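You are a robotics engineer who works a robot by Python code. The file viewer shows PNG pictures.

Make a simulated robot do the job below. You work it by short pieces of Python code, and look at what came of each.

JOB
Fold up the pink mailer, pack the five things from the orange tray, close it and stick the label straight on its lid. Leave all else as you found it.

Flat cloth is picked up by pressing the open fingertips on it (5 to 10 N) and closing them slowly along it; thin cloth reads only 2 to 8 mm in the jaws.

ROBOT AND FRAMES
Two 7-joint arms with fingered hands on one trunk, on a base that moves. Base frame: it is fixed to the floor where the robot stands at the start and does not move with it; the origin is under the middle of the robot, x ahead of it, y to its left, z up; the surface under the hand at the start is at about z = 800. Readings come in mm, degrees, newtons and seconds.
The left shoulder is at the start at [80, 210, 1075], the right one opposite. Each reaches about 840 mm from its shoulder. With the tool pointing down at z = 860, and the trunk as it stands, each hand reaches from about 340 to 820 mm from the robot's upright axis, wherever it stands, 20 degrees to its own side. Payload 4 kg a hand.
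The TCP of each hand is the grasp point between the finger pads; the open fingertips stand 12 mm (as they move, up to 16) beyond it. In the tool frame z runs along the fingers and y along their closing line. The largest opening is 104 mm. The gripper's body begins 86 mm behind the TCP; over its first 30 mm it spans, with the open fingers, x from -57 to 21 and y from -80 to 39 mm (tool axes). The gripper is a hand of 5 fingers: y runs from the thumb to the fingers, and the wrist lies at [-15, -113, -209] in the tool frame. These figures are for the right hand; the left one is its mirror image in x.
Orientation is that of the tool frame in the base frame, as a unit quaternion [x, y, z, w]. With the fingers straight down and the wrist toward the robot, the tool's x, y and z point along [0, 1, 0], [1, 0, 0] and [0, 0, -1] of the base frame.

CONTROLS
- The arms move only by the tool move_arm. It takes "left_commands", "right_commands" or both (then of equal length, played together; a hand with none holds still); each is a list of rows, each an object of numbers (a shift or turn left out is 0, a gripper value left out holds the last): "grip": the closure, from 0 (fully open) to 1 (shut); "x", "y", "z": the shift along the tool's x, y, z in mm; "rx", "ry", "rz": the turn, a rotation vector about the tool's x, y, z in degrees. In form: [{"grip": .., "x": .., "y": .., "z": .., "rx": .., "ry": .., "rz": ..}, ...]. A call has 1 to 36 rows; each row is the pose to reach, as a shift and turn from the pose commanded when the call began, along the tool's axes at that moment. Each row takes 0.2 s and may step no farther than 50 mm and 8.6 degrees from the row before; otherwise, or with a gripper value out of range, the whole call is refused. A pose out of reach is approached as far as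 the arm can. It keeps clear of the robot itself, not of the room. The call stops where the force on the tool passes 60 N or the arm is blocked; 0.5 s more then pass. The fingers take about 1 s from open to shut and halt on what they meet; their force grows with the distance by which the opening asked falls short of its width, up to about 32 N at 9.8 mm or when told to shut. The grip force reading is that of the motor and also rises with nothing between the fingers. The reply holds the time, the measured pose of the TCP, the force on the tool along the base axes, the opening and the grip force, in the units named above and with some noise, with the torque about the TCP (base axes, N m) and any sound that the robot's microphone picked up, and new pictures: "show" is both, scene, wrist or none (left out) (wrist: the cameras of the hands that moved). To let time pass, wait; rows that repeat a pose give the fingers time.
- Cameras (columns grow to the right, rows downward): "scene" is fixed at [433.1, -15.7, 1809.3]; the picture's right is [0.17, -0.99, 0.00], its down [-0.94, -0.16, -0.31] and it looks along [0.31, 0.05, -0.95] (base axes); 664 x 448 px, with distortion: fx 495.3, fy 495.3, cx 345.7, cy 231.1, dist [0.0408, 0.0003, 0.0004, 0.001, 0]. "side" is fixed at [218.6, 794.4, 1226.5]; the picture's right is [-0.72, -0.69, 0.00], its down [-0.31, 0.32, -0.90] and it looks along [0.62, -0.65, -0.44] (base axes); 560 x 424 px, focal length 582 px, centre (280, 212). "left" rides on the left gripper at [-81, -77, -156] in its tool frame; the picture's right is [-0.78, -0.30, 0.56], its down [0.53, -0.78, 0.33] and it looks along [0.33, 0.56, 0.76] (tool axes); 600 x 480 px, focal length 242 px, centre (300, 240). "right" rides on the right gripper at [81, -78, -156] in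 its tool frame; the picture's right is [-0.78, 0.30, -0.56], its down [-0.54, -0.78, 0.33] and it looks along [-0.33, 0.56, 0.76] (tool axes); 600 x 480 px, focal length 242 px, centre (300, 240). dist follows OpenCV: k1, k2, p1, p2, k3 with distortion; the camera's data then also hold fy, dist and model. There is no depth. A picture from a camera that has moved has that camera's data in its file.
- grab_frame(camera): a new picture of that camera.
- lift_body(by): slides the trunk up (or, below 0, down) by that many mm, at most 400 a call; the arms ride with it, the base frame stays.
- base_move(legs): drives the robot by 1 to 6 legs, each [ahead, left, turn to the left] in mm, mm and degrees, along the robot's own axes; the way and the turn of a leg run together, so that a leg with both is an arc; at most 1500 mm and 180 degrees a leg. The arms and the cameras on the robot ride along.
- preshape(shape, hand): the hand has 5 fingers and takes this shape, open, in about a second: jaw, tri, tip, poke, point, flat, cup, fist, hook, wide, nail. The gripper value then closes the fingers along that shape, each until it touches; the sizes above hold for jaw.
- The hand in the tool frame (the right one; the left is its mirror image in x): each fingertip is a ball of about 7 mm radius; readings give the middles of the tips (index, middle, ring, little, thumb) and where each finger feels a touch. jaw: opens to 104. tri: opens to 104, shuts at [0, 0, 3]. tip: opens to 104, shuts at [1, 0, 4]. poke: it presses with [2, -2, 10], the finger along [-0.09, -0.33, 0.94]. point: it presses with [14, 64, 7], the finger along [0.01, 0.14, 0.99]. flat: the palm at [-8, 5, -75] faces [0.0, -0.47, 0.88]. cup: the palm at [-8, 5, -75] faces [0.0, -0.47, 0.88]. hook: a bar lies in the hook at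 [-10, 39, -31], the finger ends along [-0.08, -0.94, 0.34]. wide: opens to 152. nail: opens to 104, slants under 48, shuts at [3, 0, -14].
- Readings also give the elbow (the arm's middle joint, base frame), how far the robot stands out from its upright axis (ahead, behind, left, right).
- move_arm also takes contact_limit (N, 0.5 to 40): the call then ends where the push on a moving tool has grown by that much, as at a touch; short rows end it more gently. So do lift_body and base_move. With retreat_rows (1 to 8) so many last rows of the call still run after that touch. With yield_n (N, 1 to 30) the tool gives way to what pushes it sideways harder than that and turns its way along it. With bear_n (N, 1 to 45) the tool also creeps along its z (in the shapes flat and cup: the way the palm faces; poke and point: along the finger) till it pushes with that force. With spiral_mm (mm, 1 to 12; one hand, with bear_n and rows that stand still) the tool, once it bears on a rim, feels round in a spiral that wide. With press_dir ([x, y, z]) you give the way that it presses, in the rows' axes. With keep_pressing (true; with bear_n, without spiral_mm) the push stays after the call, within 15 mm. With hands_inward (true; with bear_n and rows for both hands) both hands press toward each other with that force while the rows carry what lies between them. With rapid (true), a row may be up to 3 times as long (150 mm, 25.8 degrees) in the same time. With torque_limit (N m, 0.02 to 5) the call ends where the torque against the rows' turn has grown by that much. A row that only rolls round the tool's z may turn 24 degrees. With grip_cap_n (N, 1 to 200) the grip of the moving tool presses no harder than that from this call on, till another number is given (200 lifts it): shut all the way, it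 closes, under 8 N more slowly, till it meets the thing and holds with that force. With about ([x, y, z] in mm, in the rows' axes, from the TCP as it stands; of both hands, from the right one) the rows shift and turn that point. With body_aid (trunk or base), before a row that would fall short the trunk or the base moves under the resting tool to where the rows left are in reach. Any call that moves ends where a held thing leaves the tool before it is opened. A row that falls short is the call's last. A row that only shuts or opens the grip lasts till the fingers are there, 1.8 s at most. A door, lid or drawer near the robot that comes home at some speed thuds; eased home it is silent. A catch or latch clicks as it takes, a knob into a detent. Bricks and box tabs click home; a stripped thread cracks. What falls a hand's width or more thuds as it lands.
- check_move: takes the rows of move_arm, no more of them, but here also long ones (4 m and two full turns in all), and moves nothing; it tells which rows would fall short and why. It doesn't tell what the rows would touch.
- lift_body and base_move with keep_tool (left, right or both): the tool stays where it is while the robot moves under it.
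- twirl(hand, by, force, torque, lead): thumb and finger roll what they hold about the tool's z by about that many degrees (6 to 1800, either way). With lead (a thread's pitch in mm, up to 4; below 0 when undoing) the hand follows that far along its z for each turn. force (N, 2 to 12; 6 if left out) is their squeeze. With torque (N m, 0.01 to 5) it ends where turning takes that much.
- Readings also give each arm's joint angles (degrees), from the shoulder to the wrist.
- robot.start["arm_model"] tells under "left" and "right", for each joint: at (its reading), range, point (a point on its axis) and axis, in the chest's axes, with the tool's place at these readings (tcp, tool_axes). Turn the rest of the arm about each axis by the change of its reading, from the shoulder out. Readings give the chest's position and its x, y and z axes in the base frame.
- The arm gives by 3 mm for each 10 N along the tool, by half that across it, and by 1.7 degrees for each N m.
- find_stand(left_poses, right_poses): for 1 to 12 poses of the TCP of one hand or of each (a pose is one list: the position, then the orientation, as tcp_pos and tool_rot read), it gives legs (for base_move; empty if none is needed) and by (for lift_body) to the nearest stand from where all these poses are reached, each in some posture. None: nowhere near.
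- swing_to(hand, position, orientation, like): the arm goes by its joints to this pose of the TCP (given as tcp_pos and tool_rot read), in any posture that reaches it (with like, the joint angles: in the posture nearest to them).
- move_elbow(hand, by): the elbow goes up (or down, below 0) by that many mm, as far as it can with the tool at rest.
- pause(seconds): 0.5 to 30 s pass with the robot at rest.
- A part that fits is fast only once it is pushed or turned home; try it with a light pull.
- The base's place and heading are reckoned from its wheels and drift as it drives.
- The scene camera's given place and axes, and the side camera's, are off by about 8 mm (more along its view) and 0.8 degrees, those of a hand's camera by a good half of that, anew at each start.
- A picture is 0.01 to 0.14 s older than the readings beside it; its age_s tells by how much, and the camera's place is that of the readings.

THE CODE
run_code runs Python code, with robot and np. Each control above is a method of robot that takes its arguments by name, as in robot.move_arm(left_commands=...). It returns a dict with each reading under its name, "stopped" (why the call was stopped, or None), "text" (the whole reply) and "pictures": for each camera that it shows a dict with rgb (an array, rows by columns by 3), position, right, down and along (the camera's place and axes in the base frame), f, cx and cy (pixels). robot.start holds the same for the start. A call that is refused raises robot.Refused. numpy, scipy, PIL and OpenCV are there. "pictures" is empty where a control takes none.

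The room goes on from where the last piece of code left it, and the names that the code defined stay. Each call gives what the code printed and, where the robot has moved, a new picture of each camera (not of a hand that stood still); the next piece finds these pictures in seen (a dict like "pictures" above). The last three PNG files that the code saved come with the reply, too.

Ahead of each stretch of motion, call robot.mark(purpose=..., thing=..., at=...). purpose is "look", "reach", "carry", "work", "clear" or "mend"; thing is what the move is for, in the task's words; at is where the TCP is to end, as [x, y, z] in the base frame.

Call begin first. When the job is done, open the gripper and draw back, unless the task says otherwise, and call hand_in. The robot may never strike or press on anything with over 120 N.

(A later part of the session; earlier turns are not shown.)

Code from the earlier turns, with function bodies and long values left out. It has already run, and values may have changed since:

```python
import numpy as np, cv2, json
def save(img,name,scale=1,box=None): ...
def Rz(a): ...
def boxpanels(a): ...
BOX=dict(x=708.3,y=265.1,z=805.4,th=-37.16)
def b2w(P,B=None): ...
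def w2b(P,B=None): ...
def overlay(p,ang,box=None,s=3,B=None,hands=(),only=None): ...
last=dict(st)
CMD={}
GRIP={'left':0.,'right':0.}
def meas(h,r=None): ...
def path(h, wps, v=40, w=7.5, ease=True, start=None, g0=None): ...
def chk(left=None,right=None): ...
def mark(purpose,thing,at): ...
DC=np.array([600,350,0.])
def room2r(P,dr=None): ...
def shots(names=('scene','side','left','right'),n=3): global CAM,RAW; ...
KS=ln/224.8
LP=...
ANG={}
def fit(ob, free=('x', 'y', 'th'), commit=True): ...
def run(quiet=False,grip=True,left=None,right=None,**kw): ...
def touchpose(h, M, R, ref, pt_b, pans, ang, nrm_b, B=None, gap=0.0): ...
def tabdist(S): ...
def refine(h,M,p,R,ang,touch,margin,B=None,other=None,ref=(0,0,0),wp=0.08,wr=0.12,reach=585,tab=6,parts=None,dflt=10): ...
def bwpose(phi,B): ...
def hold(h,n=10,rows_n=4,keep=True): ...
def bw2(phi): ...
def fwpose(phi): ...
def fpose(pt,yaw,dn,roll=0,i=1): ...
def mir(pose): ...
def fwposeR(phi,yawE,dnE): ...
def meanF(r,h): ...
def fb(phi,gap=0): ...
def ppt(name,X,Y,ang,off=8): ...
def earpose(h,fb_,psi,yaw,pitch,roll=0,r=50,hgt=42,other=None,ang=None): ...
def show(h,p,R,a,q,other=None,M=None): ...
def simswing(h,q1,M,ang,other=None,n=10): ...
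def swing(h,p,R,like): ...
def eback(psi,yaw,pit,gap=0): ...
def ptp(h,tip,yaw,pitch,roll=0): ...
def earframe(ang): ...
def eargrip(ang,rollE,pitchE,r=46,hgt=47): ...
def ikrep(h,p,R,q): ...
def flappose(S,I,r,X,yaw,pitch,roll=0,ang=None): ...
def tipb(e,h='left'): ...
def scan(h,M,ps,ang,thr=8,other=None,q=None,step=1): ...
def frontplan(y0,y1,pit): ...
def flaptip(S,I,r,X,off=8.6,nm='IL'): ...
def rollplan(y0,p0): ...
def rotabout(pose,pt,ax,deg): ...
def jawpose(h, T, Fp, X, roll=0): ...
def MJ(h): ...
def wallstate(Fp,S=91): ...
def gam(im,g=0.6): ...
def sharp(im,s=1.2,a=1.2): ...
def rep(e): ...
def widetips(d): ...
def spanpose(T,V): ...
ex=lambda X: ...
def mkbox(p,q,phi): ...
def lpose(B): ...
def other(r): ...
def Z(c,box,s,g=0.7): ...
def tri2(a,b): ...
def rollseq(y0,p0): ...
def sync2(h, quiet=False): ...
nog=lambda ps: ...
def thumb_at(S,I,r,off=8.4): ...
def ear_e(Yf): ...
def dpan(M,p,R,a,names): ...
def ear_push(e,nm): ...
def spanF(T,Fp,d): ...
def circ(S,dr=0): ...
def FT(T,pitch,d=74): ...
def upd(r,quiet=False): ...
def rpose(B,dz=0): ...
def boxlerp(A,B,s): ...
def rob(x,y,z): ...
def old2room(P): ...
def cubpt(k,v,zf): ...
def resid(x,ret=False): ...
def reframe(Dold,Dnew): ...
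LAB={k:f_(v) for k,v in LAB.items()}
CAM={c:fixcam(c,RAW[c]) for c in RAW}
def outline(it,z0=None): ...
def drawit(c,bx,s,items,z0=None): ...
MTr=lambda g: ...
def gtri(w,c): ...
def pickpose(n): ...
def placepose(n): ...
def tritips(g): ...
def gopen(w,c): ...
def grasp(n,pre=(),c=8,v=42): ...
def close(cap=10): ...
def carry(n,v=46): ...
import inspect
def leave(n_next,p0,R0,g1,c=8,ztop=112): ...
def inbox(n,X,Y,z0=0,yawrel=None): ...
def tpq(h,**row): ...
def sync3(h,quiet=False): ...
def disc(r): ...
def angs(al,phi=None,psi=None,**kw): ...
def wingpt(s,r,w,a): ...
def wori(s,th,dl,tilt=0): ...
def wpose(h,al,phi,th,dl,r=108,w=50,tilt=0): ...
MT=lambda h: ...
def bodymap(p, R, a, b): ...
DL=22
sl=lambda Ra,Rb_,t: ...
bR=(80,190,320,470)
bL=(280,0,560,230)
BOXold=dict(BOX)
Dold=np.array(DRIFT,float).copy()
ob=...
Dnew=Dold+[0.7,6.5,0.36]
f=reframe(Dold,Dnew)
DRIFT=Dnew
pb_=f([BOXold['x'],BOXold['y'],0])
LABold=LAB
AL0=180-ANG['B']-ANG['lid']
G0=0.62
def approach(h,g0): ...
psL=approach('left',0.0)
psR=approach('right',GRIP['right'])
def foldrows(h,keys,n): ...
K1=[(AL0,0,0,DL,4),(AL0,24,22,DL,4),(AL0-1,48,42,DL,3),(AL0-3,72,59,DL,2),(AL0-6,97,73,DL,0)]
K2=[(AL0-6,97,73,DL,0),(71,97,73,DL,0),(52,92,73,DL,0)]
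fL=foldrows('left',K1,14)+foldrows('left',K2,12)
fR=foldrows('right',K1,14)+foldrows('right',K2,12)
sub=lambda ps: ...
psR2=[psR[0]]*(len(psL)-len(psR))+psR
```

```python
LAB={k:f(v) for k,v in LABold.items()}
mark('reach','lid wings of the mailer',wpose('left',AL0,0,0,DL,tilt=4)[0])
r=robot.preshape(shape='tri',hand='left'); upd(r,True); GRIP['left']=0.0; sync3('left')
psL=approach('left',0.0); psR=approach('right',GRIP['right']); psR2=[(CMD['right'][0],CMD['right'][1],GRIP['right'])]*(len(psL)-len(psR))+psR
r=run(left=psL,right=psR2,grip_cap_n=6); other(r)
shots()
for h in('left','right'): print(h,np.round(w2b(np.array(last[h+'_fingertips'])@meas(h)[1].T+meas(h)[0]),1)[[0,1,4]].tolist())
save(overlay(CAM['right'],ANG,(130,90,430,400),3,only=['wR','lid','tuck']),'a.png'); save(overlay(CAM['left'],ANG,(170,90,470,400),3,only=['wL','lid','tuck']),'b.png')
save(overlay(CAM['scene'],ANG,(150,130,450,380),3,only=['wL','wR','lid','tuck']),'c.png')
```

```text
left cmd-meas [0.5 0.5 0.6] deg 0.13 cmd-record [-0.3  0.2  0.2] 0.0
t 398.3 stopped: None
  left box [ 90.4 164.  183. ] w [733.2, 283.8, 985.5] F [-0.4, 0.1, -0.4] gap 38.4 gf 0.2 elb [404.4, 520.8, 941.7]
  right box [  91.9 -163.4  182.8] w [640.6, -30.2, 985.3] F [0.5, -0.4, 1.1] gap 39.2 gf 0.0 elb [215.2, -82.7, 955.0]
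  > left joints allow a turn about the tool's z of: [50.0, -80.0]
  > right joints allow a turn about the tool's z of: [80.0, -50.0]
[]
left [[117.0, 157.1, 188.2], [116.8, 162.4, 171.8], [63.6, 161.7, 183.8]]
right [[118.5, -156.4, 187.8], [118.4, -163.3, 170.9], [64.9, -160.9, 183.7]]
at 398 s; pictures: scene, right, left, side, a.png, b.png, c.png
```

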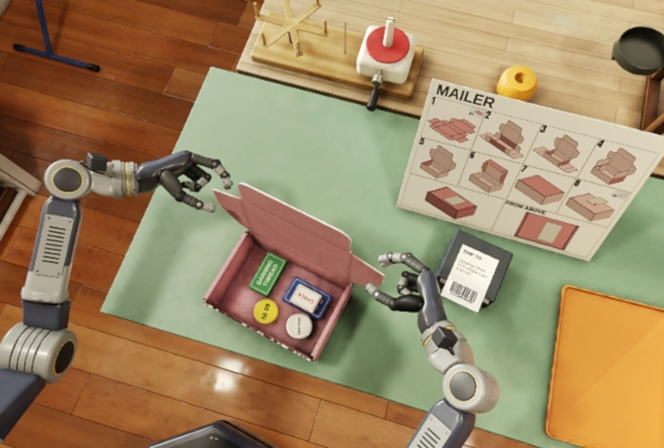

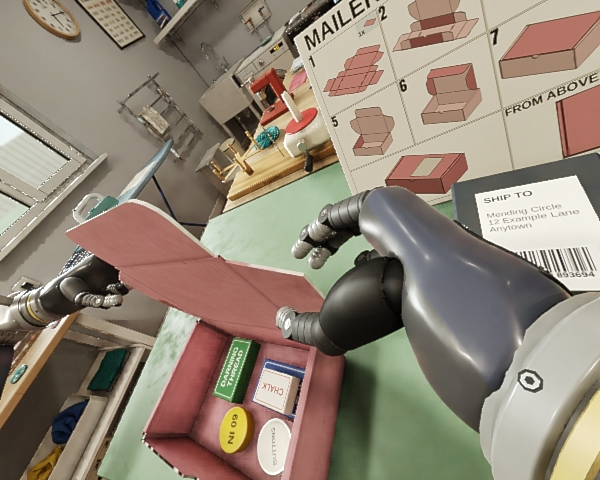

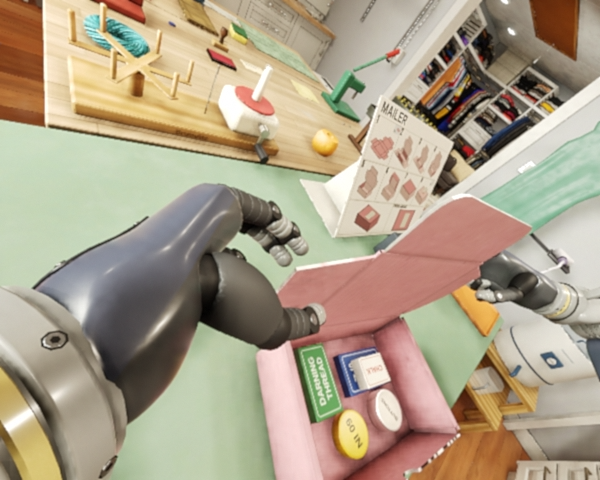

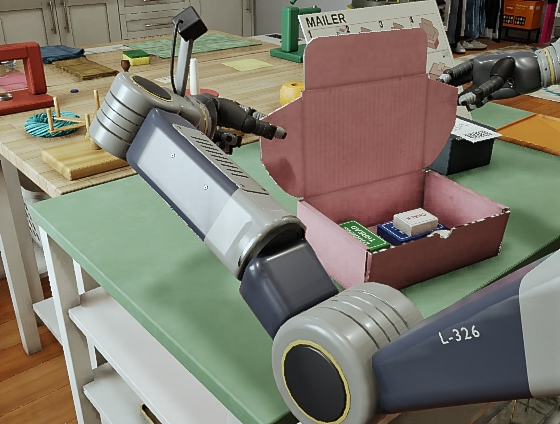

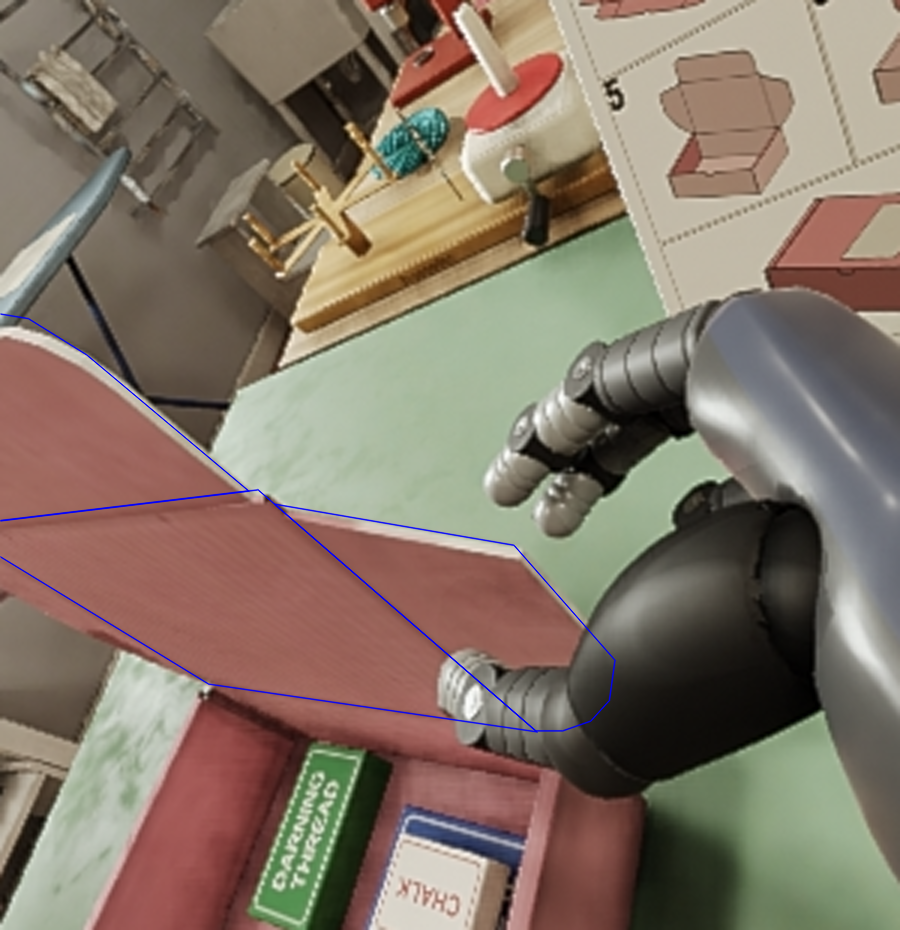

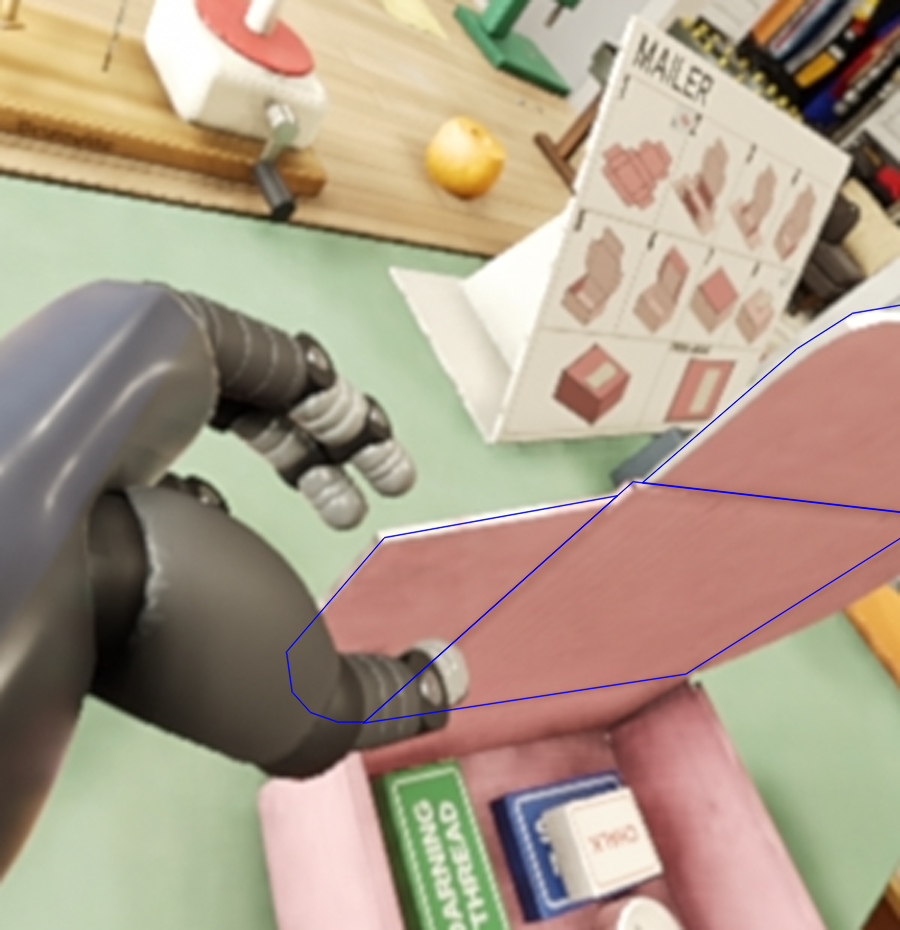

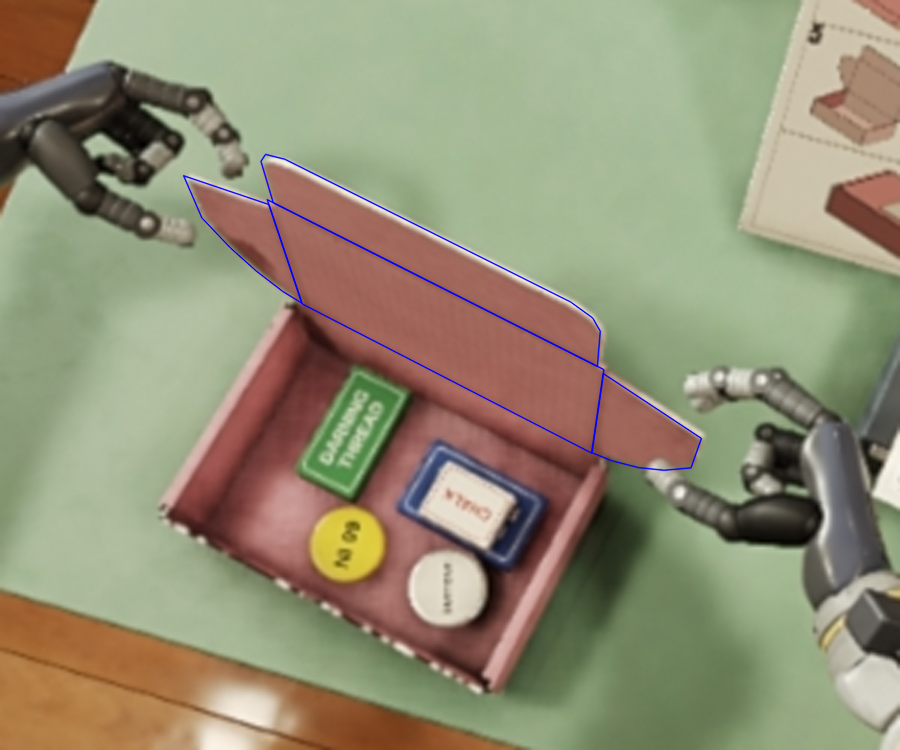

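```python
CARDR=dict(CAM['right'])
save(Z('right',(290,0,600,290),3.5,0.9),'c.png')
r=run(left=[(*CMD['left'],1.0)],right=[(*CMD['right'],1.0)],grip_cap_n=7); other(r)
def tb(h):
    p,R=meas(h); T=w2b(np.array(last[h+'_fingertips'])@R.T+p); print(h,'tips',np.round(T[[0,1,4]],1).tolist(),'F box',np.round(Rz(BOX['th']).T@np.array(last[h+'_force']),1),'touch',last.get(h+'_touch')); return T
tb('left'); tb('right')
```

```text
t 401.0 stopped: None
  left box [ 91.7 164.1 182.2] w [734.5, 283.5, 984.7] F [0.0, 0.8, 1.4] gap 0.0 gf 6.9 elb [409.7, 518.9, 943.6]
  right box [  91.9 -163.   182.8] w [640.7, -29.8, 985.3] F [0.3, 0.6, 0.4] gap 0.8 gf 7.3 elb [216.5, -84.3, 960.0]
  > left_mean force: [-0.05, 0.23, 0.42]
  > left_touch: [[-8.8, 2.1, 3.8], [8.2, 1.6, 4.5], -, -, [0.4, -1.0, 4.7]]
  > right_mean force: [0.28, 0.08, 0.06]
  > right_touch: [[8.4, -0.1, 4.2], [-8.4, -0.3, 3.0], -, -, [0.5, -3.1, 3.1]]
  > left joints allow a turn about the tool's z of: [50.0, -80.0]
  > right joints allow a turn about the tool's z of: [80.0, -50.0]
[]
left tips [[99.2, 157.3, 188.7], [98.9, 162.0, 172.3], [85.5, 161.0, 180.8]] F box [-0.2  0.8  1.4] touch [[-8.8, 2.1, 3.8], [8.2, 1.6, 4.5], None, None, [0.4, -1.0, 4.7]]
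right tips [[97.1, -156.3, 189.1], [96.3, -163.8, 173.2], [83.2, -160.5, 182.0]] F box [0.1 0.7 0.4] touch [[8.4, -0.1, 4.2], [-8.4, -0.3, 3.0], None, None, [0.5, -3.1, 3.1]]
at 401 s; pictures: scene, right, left, side, c.png
```

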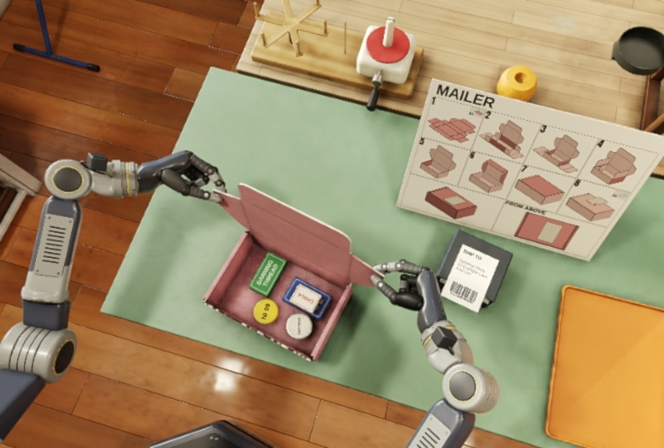

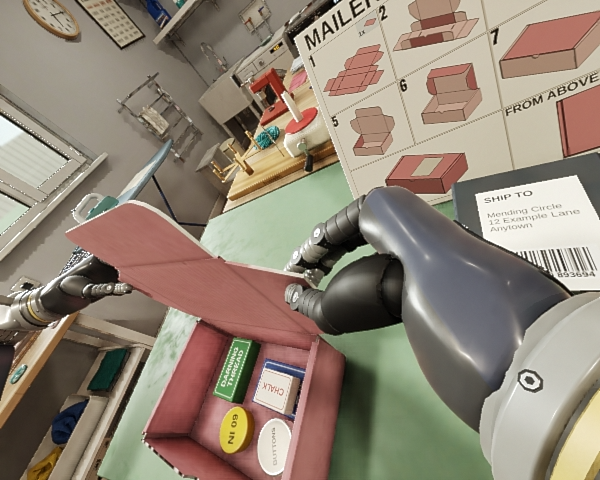

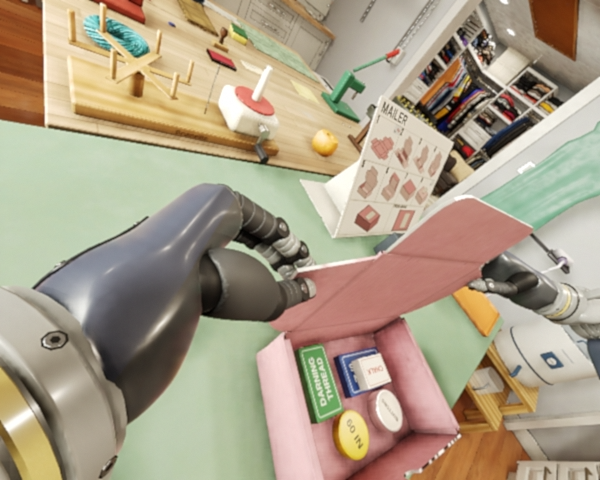

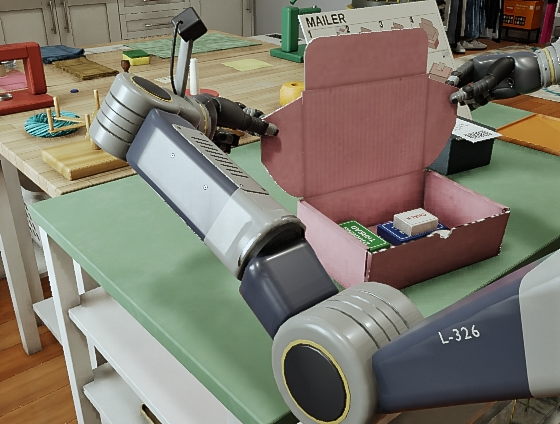

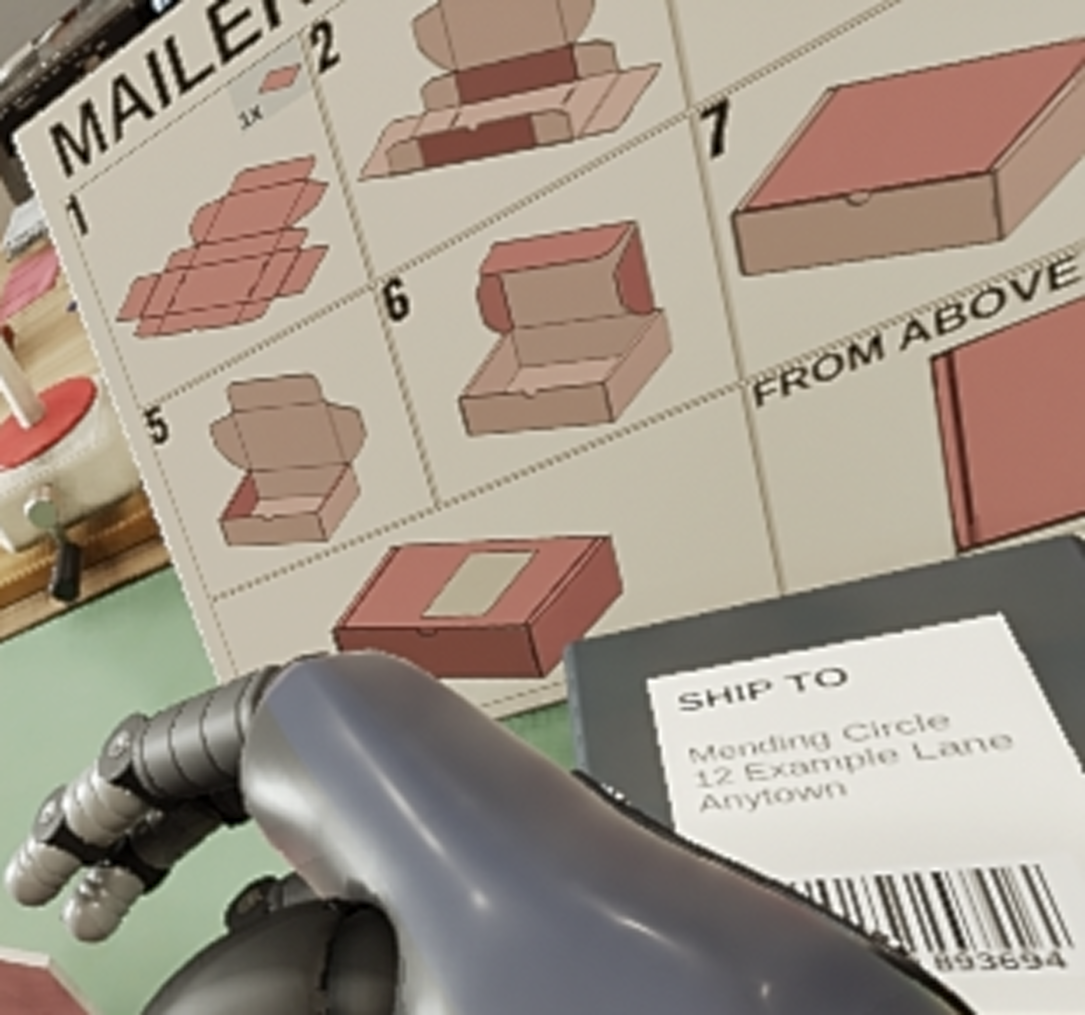

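```python
fL=foldrows('left',K1,16); fR=foldrows('right',K1,16)
mark('work','lid wings of the mailer',fR[-1][0])
r=run(left=fL,right=fR,grip=False); other(r)
tb('left'); tb('right')
ANG.update(angs(AL0-6,97))
shots()
save(overlay(CAM['right'],ANG,(100,90,460,450),2.5,only=['wR','wL','lid','tuck','F','PL','PR']),'a.png'); save(overlay(CAM['left'],ANG,(140,90,500,450),2.5,only=['wR','wL','lid','tuck','F','PL','PR']),'b.png')
save(overlay(CAM['scene'],ANG,(150,160,420,400),3.5,only=['wR','wL','lid','tuck','F','PL','PR']),'c.png')
```

```text
t 404.7 stopped: None
  left box [ 27.3 106.9 183.1] w [656.4, 247.2, 985.6] F [-1.0, 2.8, 3.8] gap 0.0 gf 7.5 elb [285.6, 445.4, 852.6]
  right box [  27.3 -107.2  183.3] w [594.9, 42.2, 985.8] F [-1.4, -4.4, 2.3] gap 0.8 gf 7.2 elb [186.9, 35.3, 864.5]
  > left_touch: [[-8.7, 3.2, 4.7], [5.5, 2.3, 9.5], -, -, [-0.2, -2.8, 0.6]]
  > right_touch: [[10.3, 2.2, 6.4], [-5.6, 0.1, 9.1], -, -, [0.4, -5.5, 0.1]]
  > left joints allow a turn about the tool's z of: [200.0, -220.0]
  > right joints allow a turn about the tool's z of: [220.0, -270.0]
[]
left tips [[36.5, 112.1, 189.0], [30.4, 112.3, 174.2], [29.2, 98.8, 182.3]] F box [-1.8  2.4  3.8] touch [[-8.7, 3.2, 4.7], [5.5, 2.3, 9.5], None, None, [-0.2, -2.8, 0.6]]
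right tips [[36.4, -110.8, 190.5], [28.0, -111.7, 173.7], [27.5, -96.4, 184.4]] F box [-0.1 -4.6  2.3] touch [[10.3, 2.2, 6.4], [-5.6, 0.1, 9.1], None, None, [0.4, -5.5, 0.1]]
at 405 s; pictures: scene, right, left, side, a.png, b.png, c.png
```

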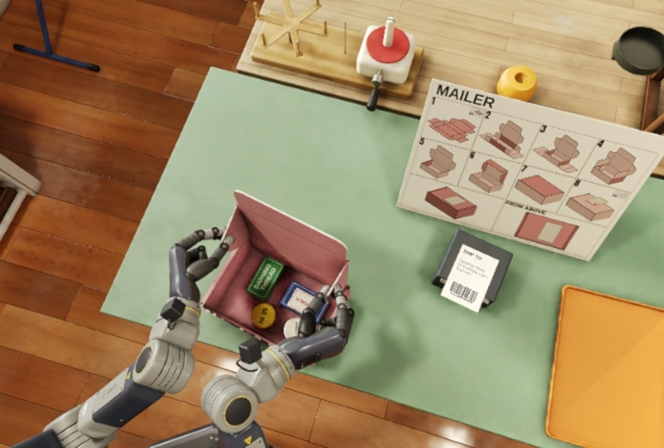

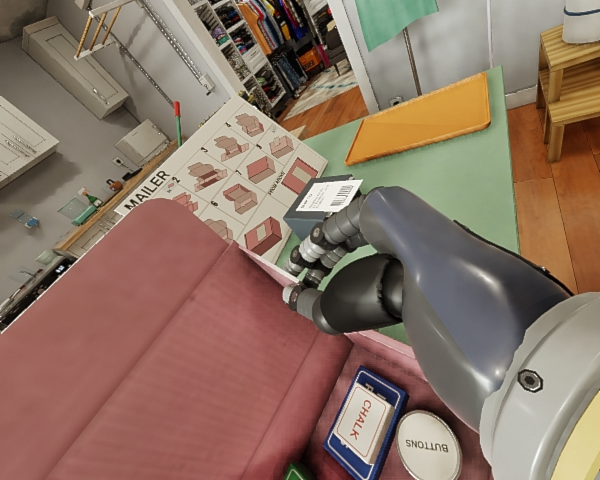

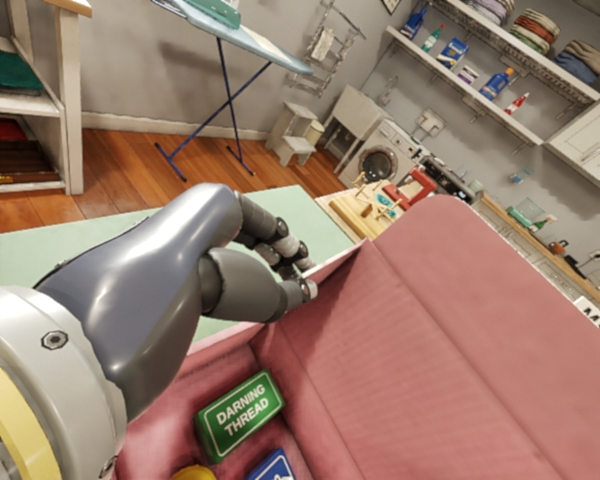

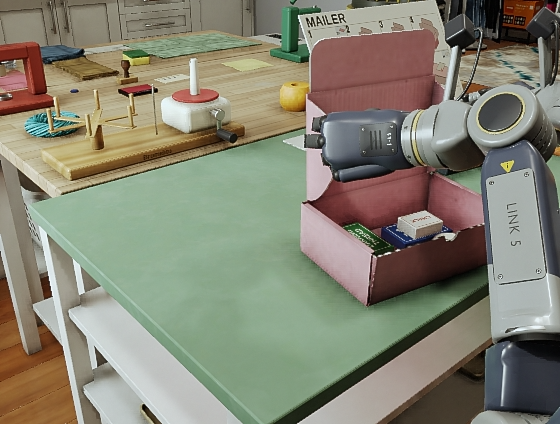

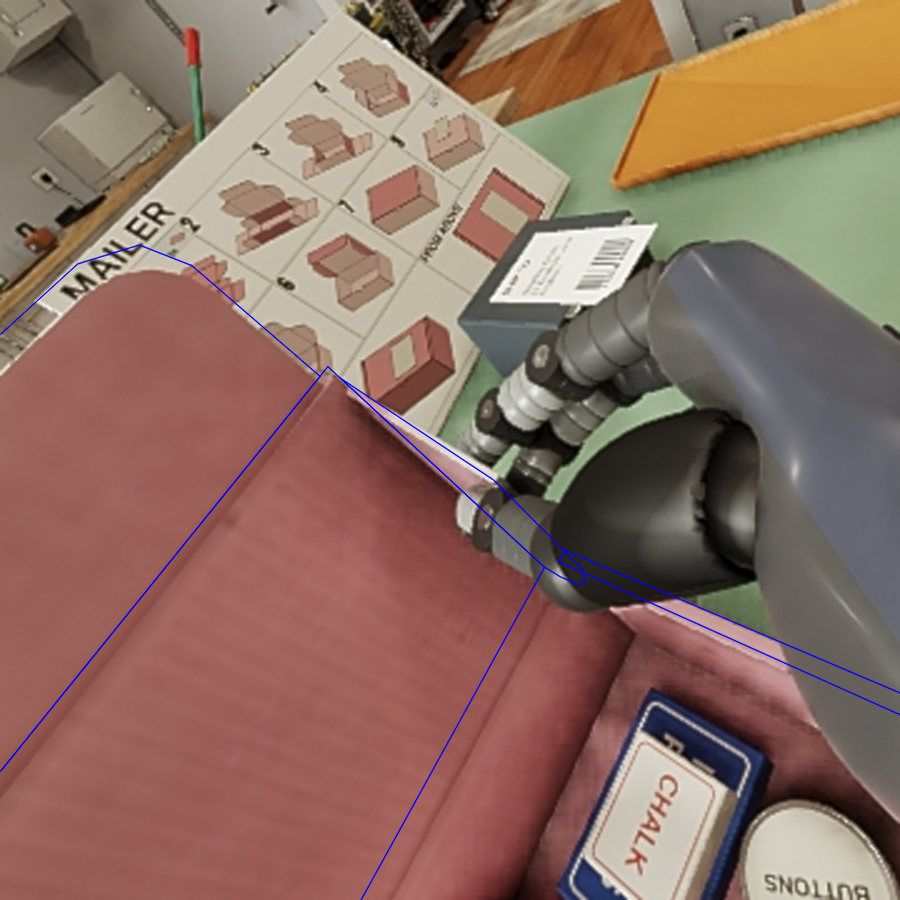

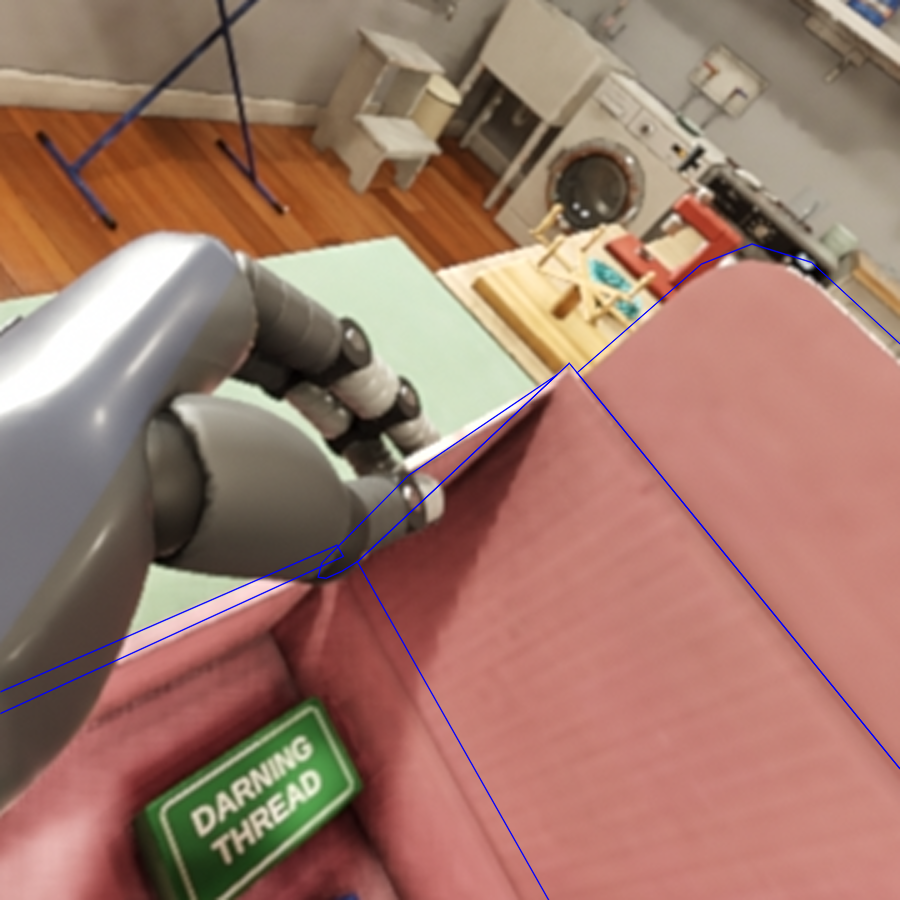

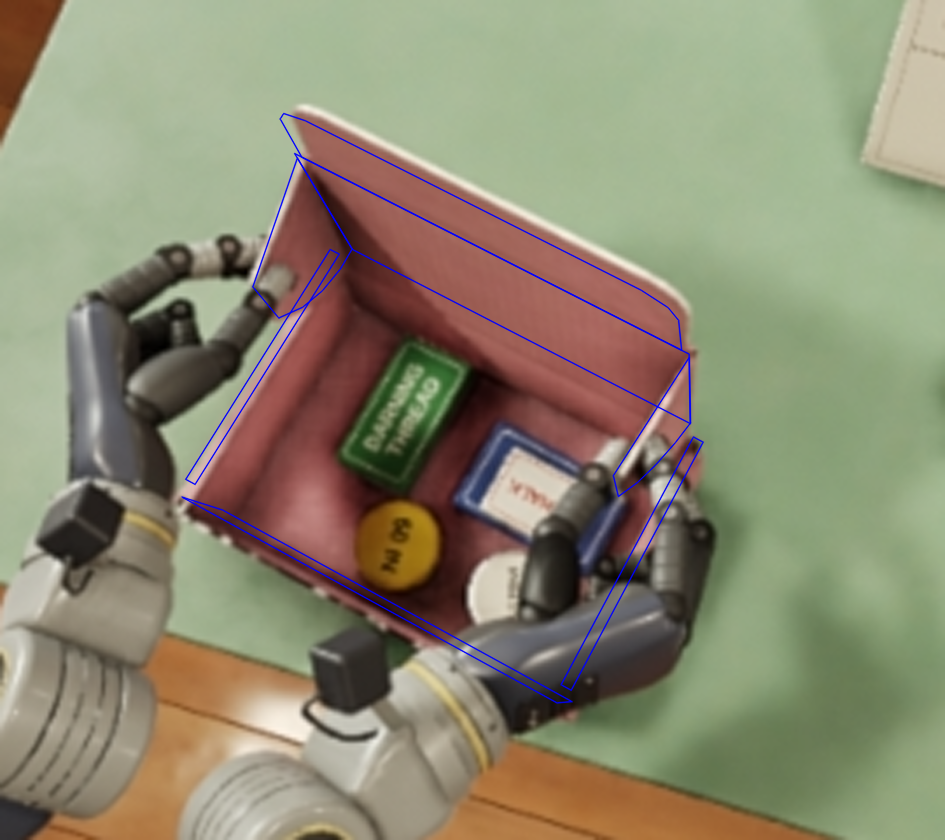

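```python
bS=(280,20,500,320); bC=(180,170,400,380)
save(Z('side',bS,4,0.7),'a.png'); save(Z('scene',bC,4.5,0.8),'b.png')
save(overlay(CAM['side'],ANG,bS,4),'c.png')
```

```text
at 405 s; pictures: a.png, b.png, c.png
```

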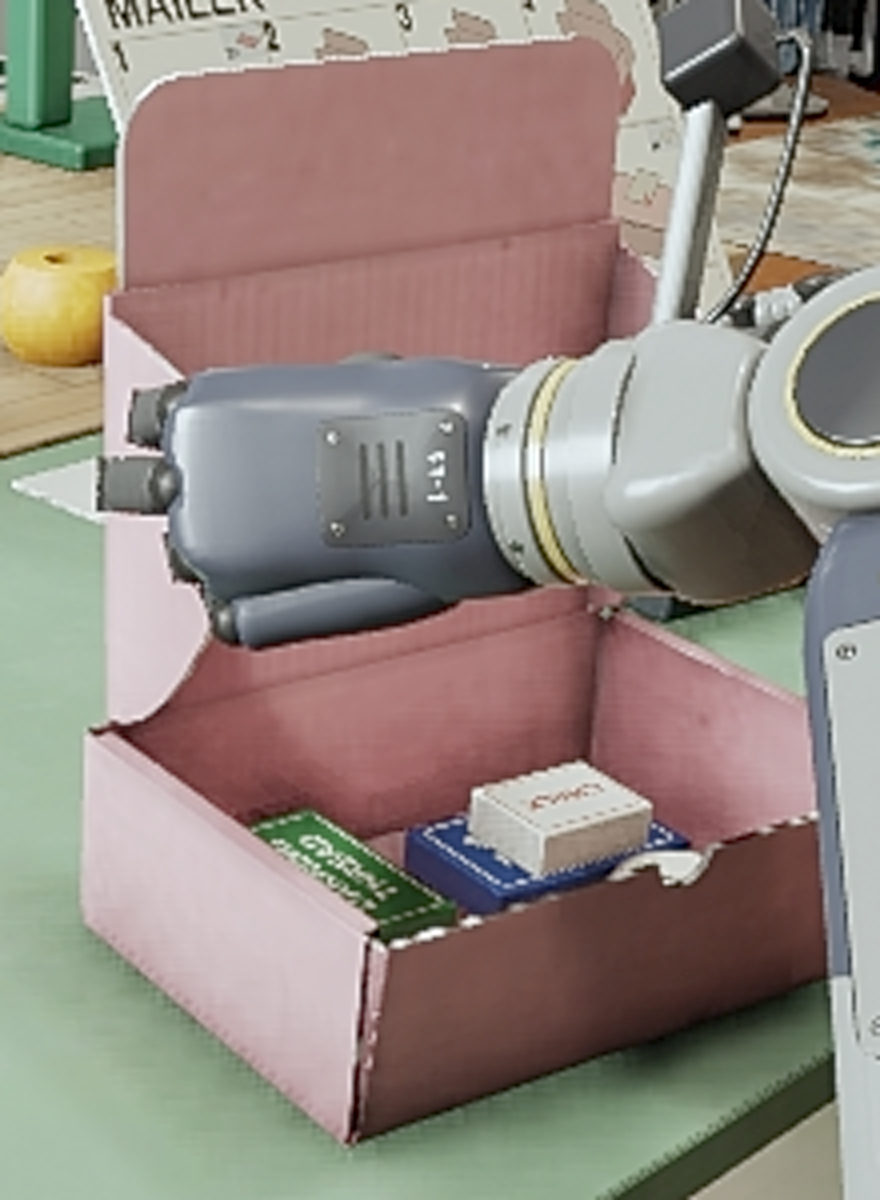

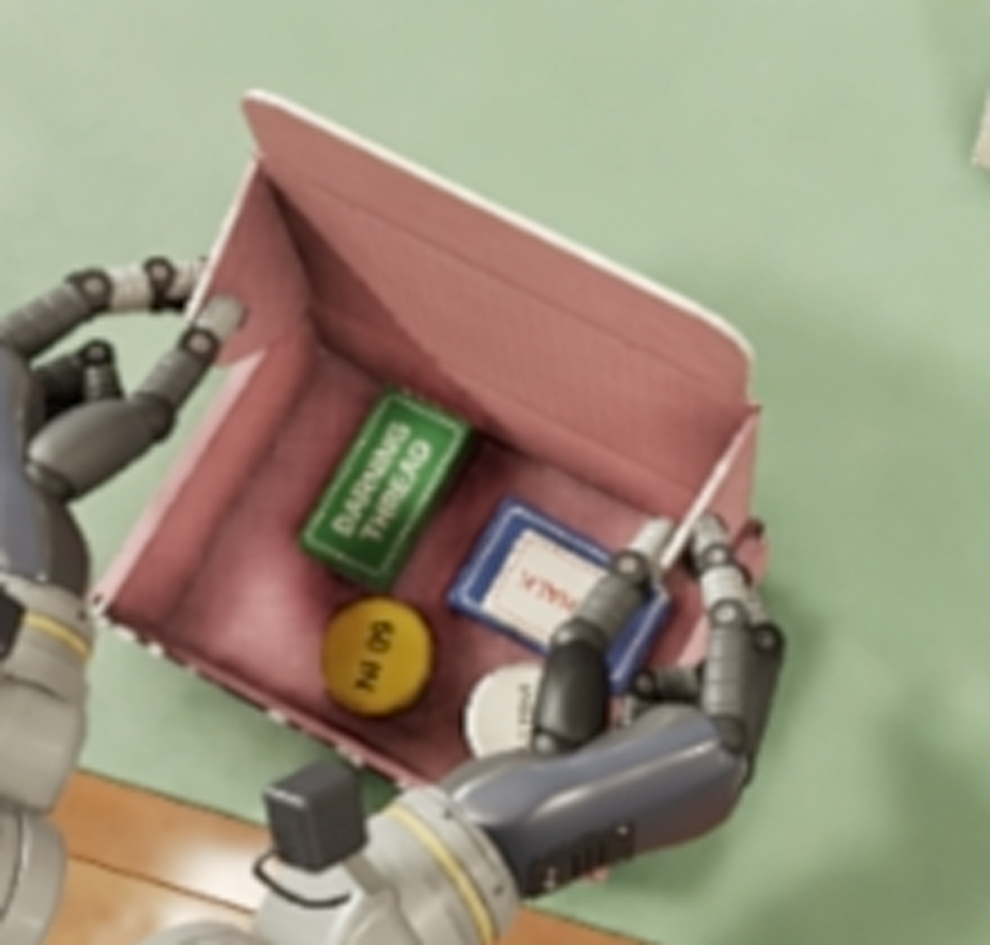

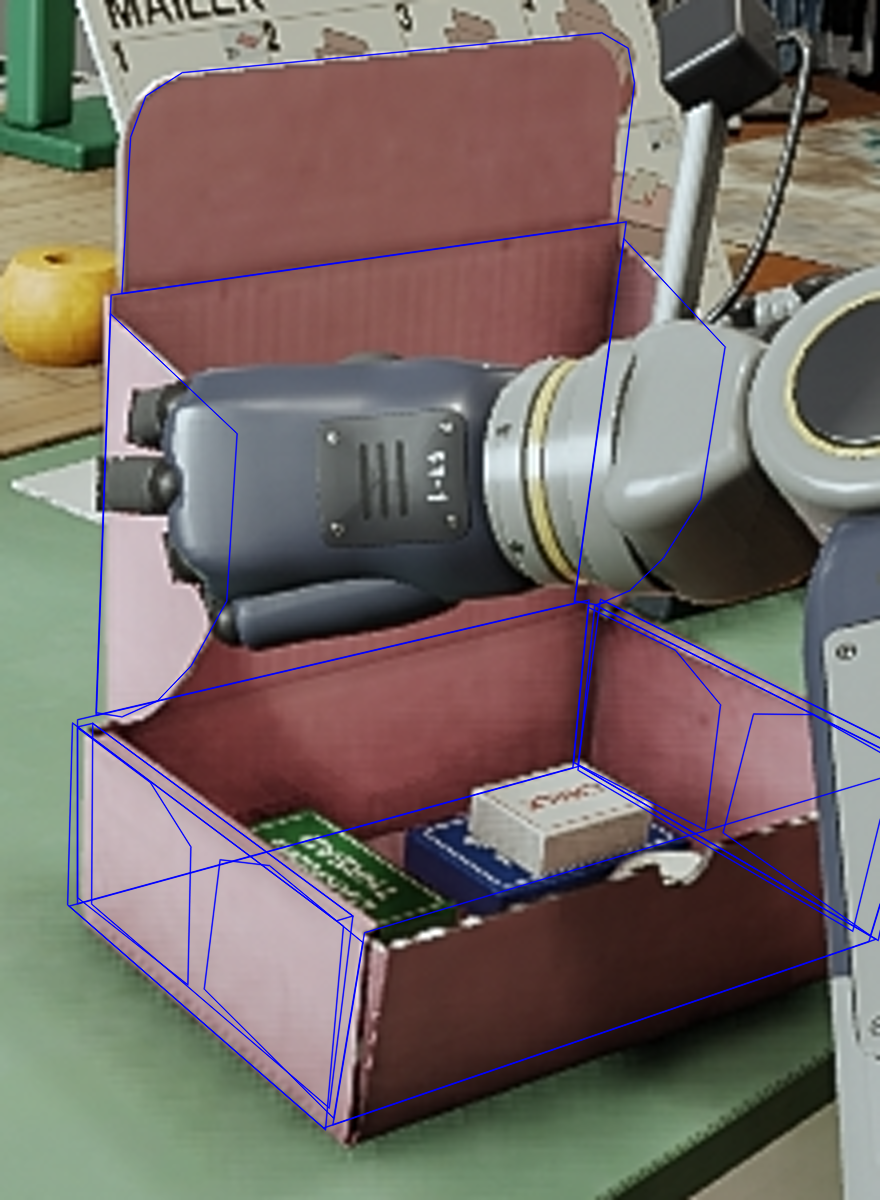

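```python
ob=[('side',bS,4,{'cFL':(346,1141),'cBL':(82,918),'fL':(387,946),'lidL':(108,295),'lidR':(619,221),'hL':(108,724),'bR':(600,612)}),
    ('scene',bC,4.5,{'fL':(103,617),'lidL':(258,155),'lidR':(757,408),'wL':(192,312),'wR':(664,572),'fR':(597,880)}),
    ('right',(100,90,460,450),2.5,{'lidR':(337,377),'wR':(497,487)}),('left',(140,90,500,450),2.5,{'lidL':(568,366),'wL':(404,468)})]
fit(ob,('x','y','th','B','lid','wL','wR','F'),commit=True)
print('alpha',180-ANG['B']-ANG['lid'])
def rw(P,a=None):
    t=boxpanels(a or ANG)['lid'][0]; q=(np.asarray(P)-t[1])@t[0]; return np.c_[q[...,0]-148*KS,q[...,2],q[...,1]]
for h in('left','right'):
    T=tb(h); print(np.round(rw(T[[0,1,4]]),1).tolist()); p,R=meas(h); print('pinch',np.round(rw(w2b(p+R[:,2]*3.5)[None]),1))
save(overlay(CAM['side'],ANG,bS,4),'a.png'); save(overlay(CAM['right'],ANG,(100,90,460,450),2.5,only=['wR','wL','lid','tuck','F','PL','PR','IR']),'b.png'); save(overlay(CAM['left'],ANG,(140,90,500,450),2.5,only=['wR','wL','lid','tuck','F','PL','PR','IL']),'c.png')
```

```text
{'x': 588.9, 'y': 154.5, 'th': -16.7, 'B': 82.0, 'lid': 6.9, 'wL': 94.3, 'wR': 97.0, 'F': 86.2} res {'si:cFL': (0.2, 1.5), 'si:lidR': (2.2, 0.4), 'si:hL': (-0.8, -1.6), 'si:bR': (-0.6, -2.0), 'sc:fL': (-3.0, -0.7), 'sc:lidL': (-2.6, -0.2), 'sc:wL': (-1.9, 2.4), 'sc:wR': (-2.0, -0.8), 'sc:fR': (-5.4, -0.1), 'ri:lidR': (-2.4, -5.0), 'ri:wR': (-0.7, -5.1)}
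alpha 91.1580642342784
left tips [[47.3, 113.4, 189.0], [41.2, 113.5, 174.2], [40.0, 100.0, 182.3]] F box [-1.8  2.4  3.8] touch [[-8.7, 3.2, 4.7], [5.5, 2.3, 9.5], None, None, [-0.2, -2.8, 0.6]]
[[115.9, 43.3, 113.4], [101.0, 49.1, 113.5], [109.1, 50.5, 100.0]]
pinch [[108.6  49.3 107.2]]
right tips [[47.1, -109.5, 190.5], [38.7, -110.4, 173.7], [38.1, -95.1, 184.4]] F box [-0.1 -4.6  2.3] touch [[10.3, 2.2, 6.4], [-5.6, 0.1, 9.1], None, None, [0.4, -5.5, 0.1]]
[[117.4, 43.6, -109.5], [100.4, 51.6, -110.4], [111.1, 52.4, -95.1]]
pinch [[ 108.8   49.4 -105. ]]
at 405 s; pictures: a.png, b.png, c.png
```

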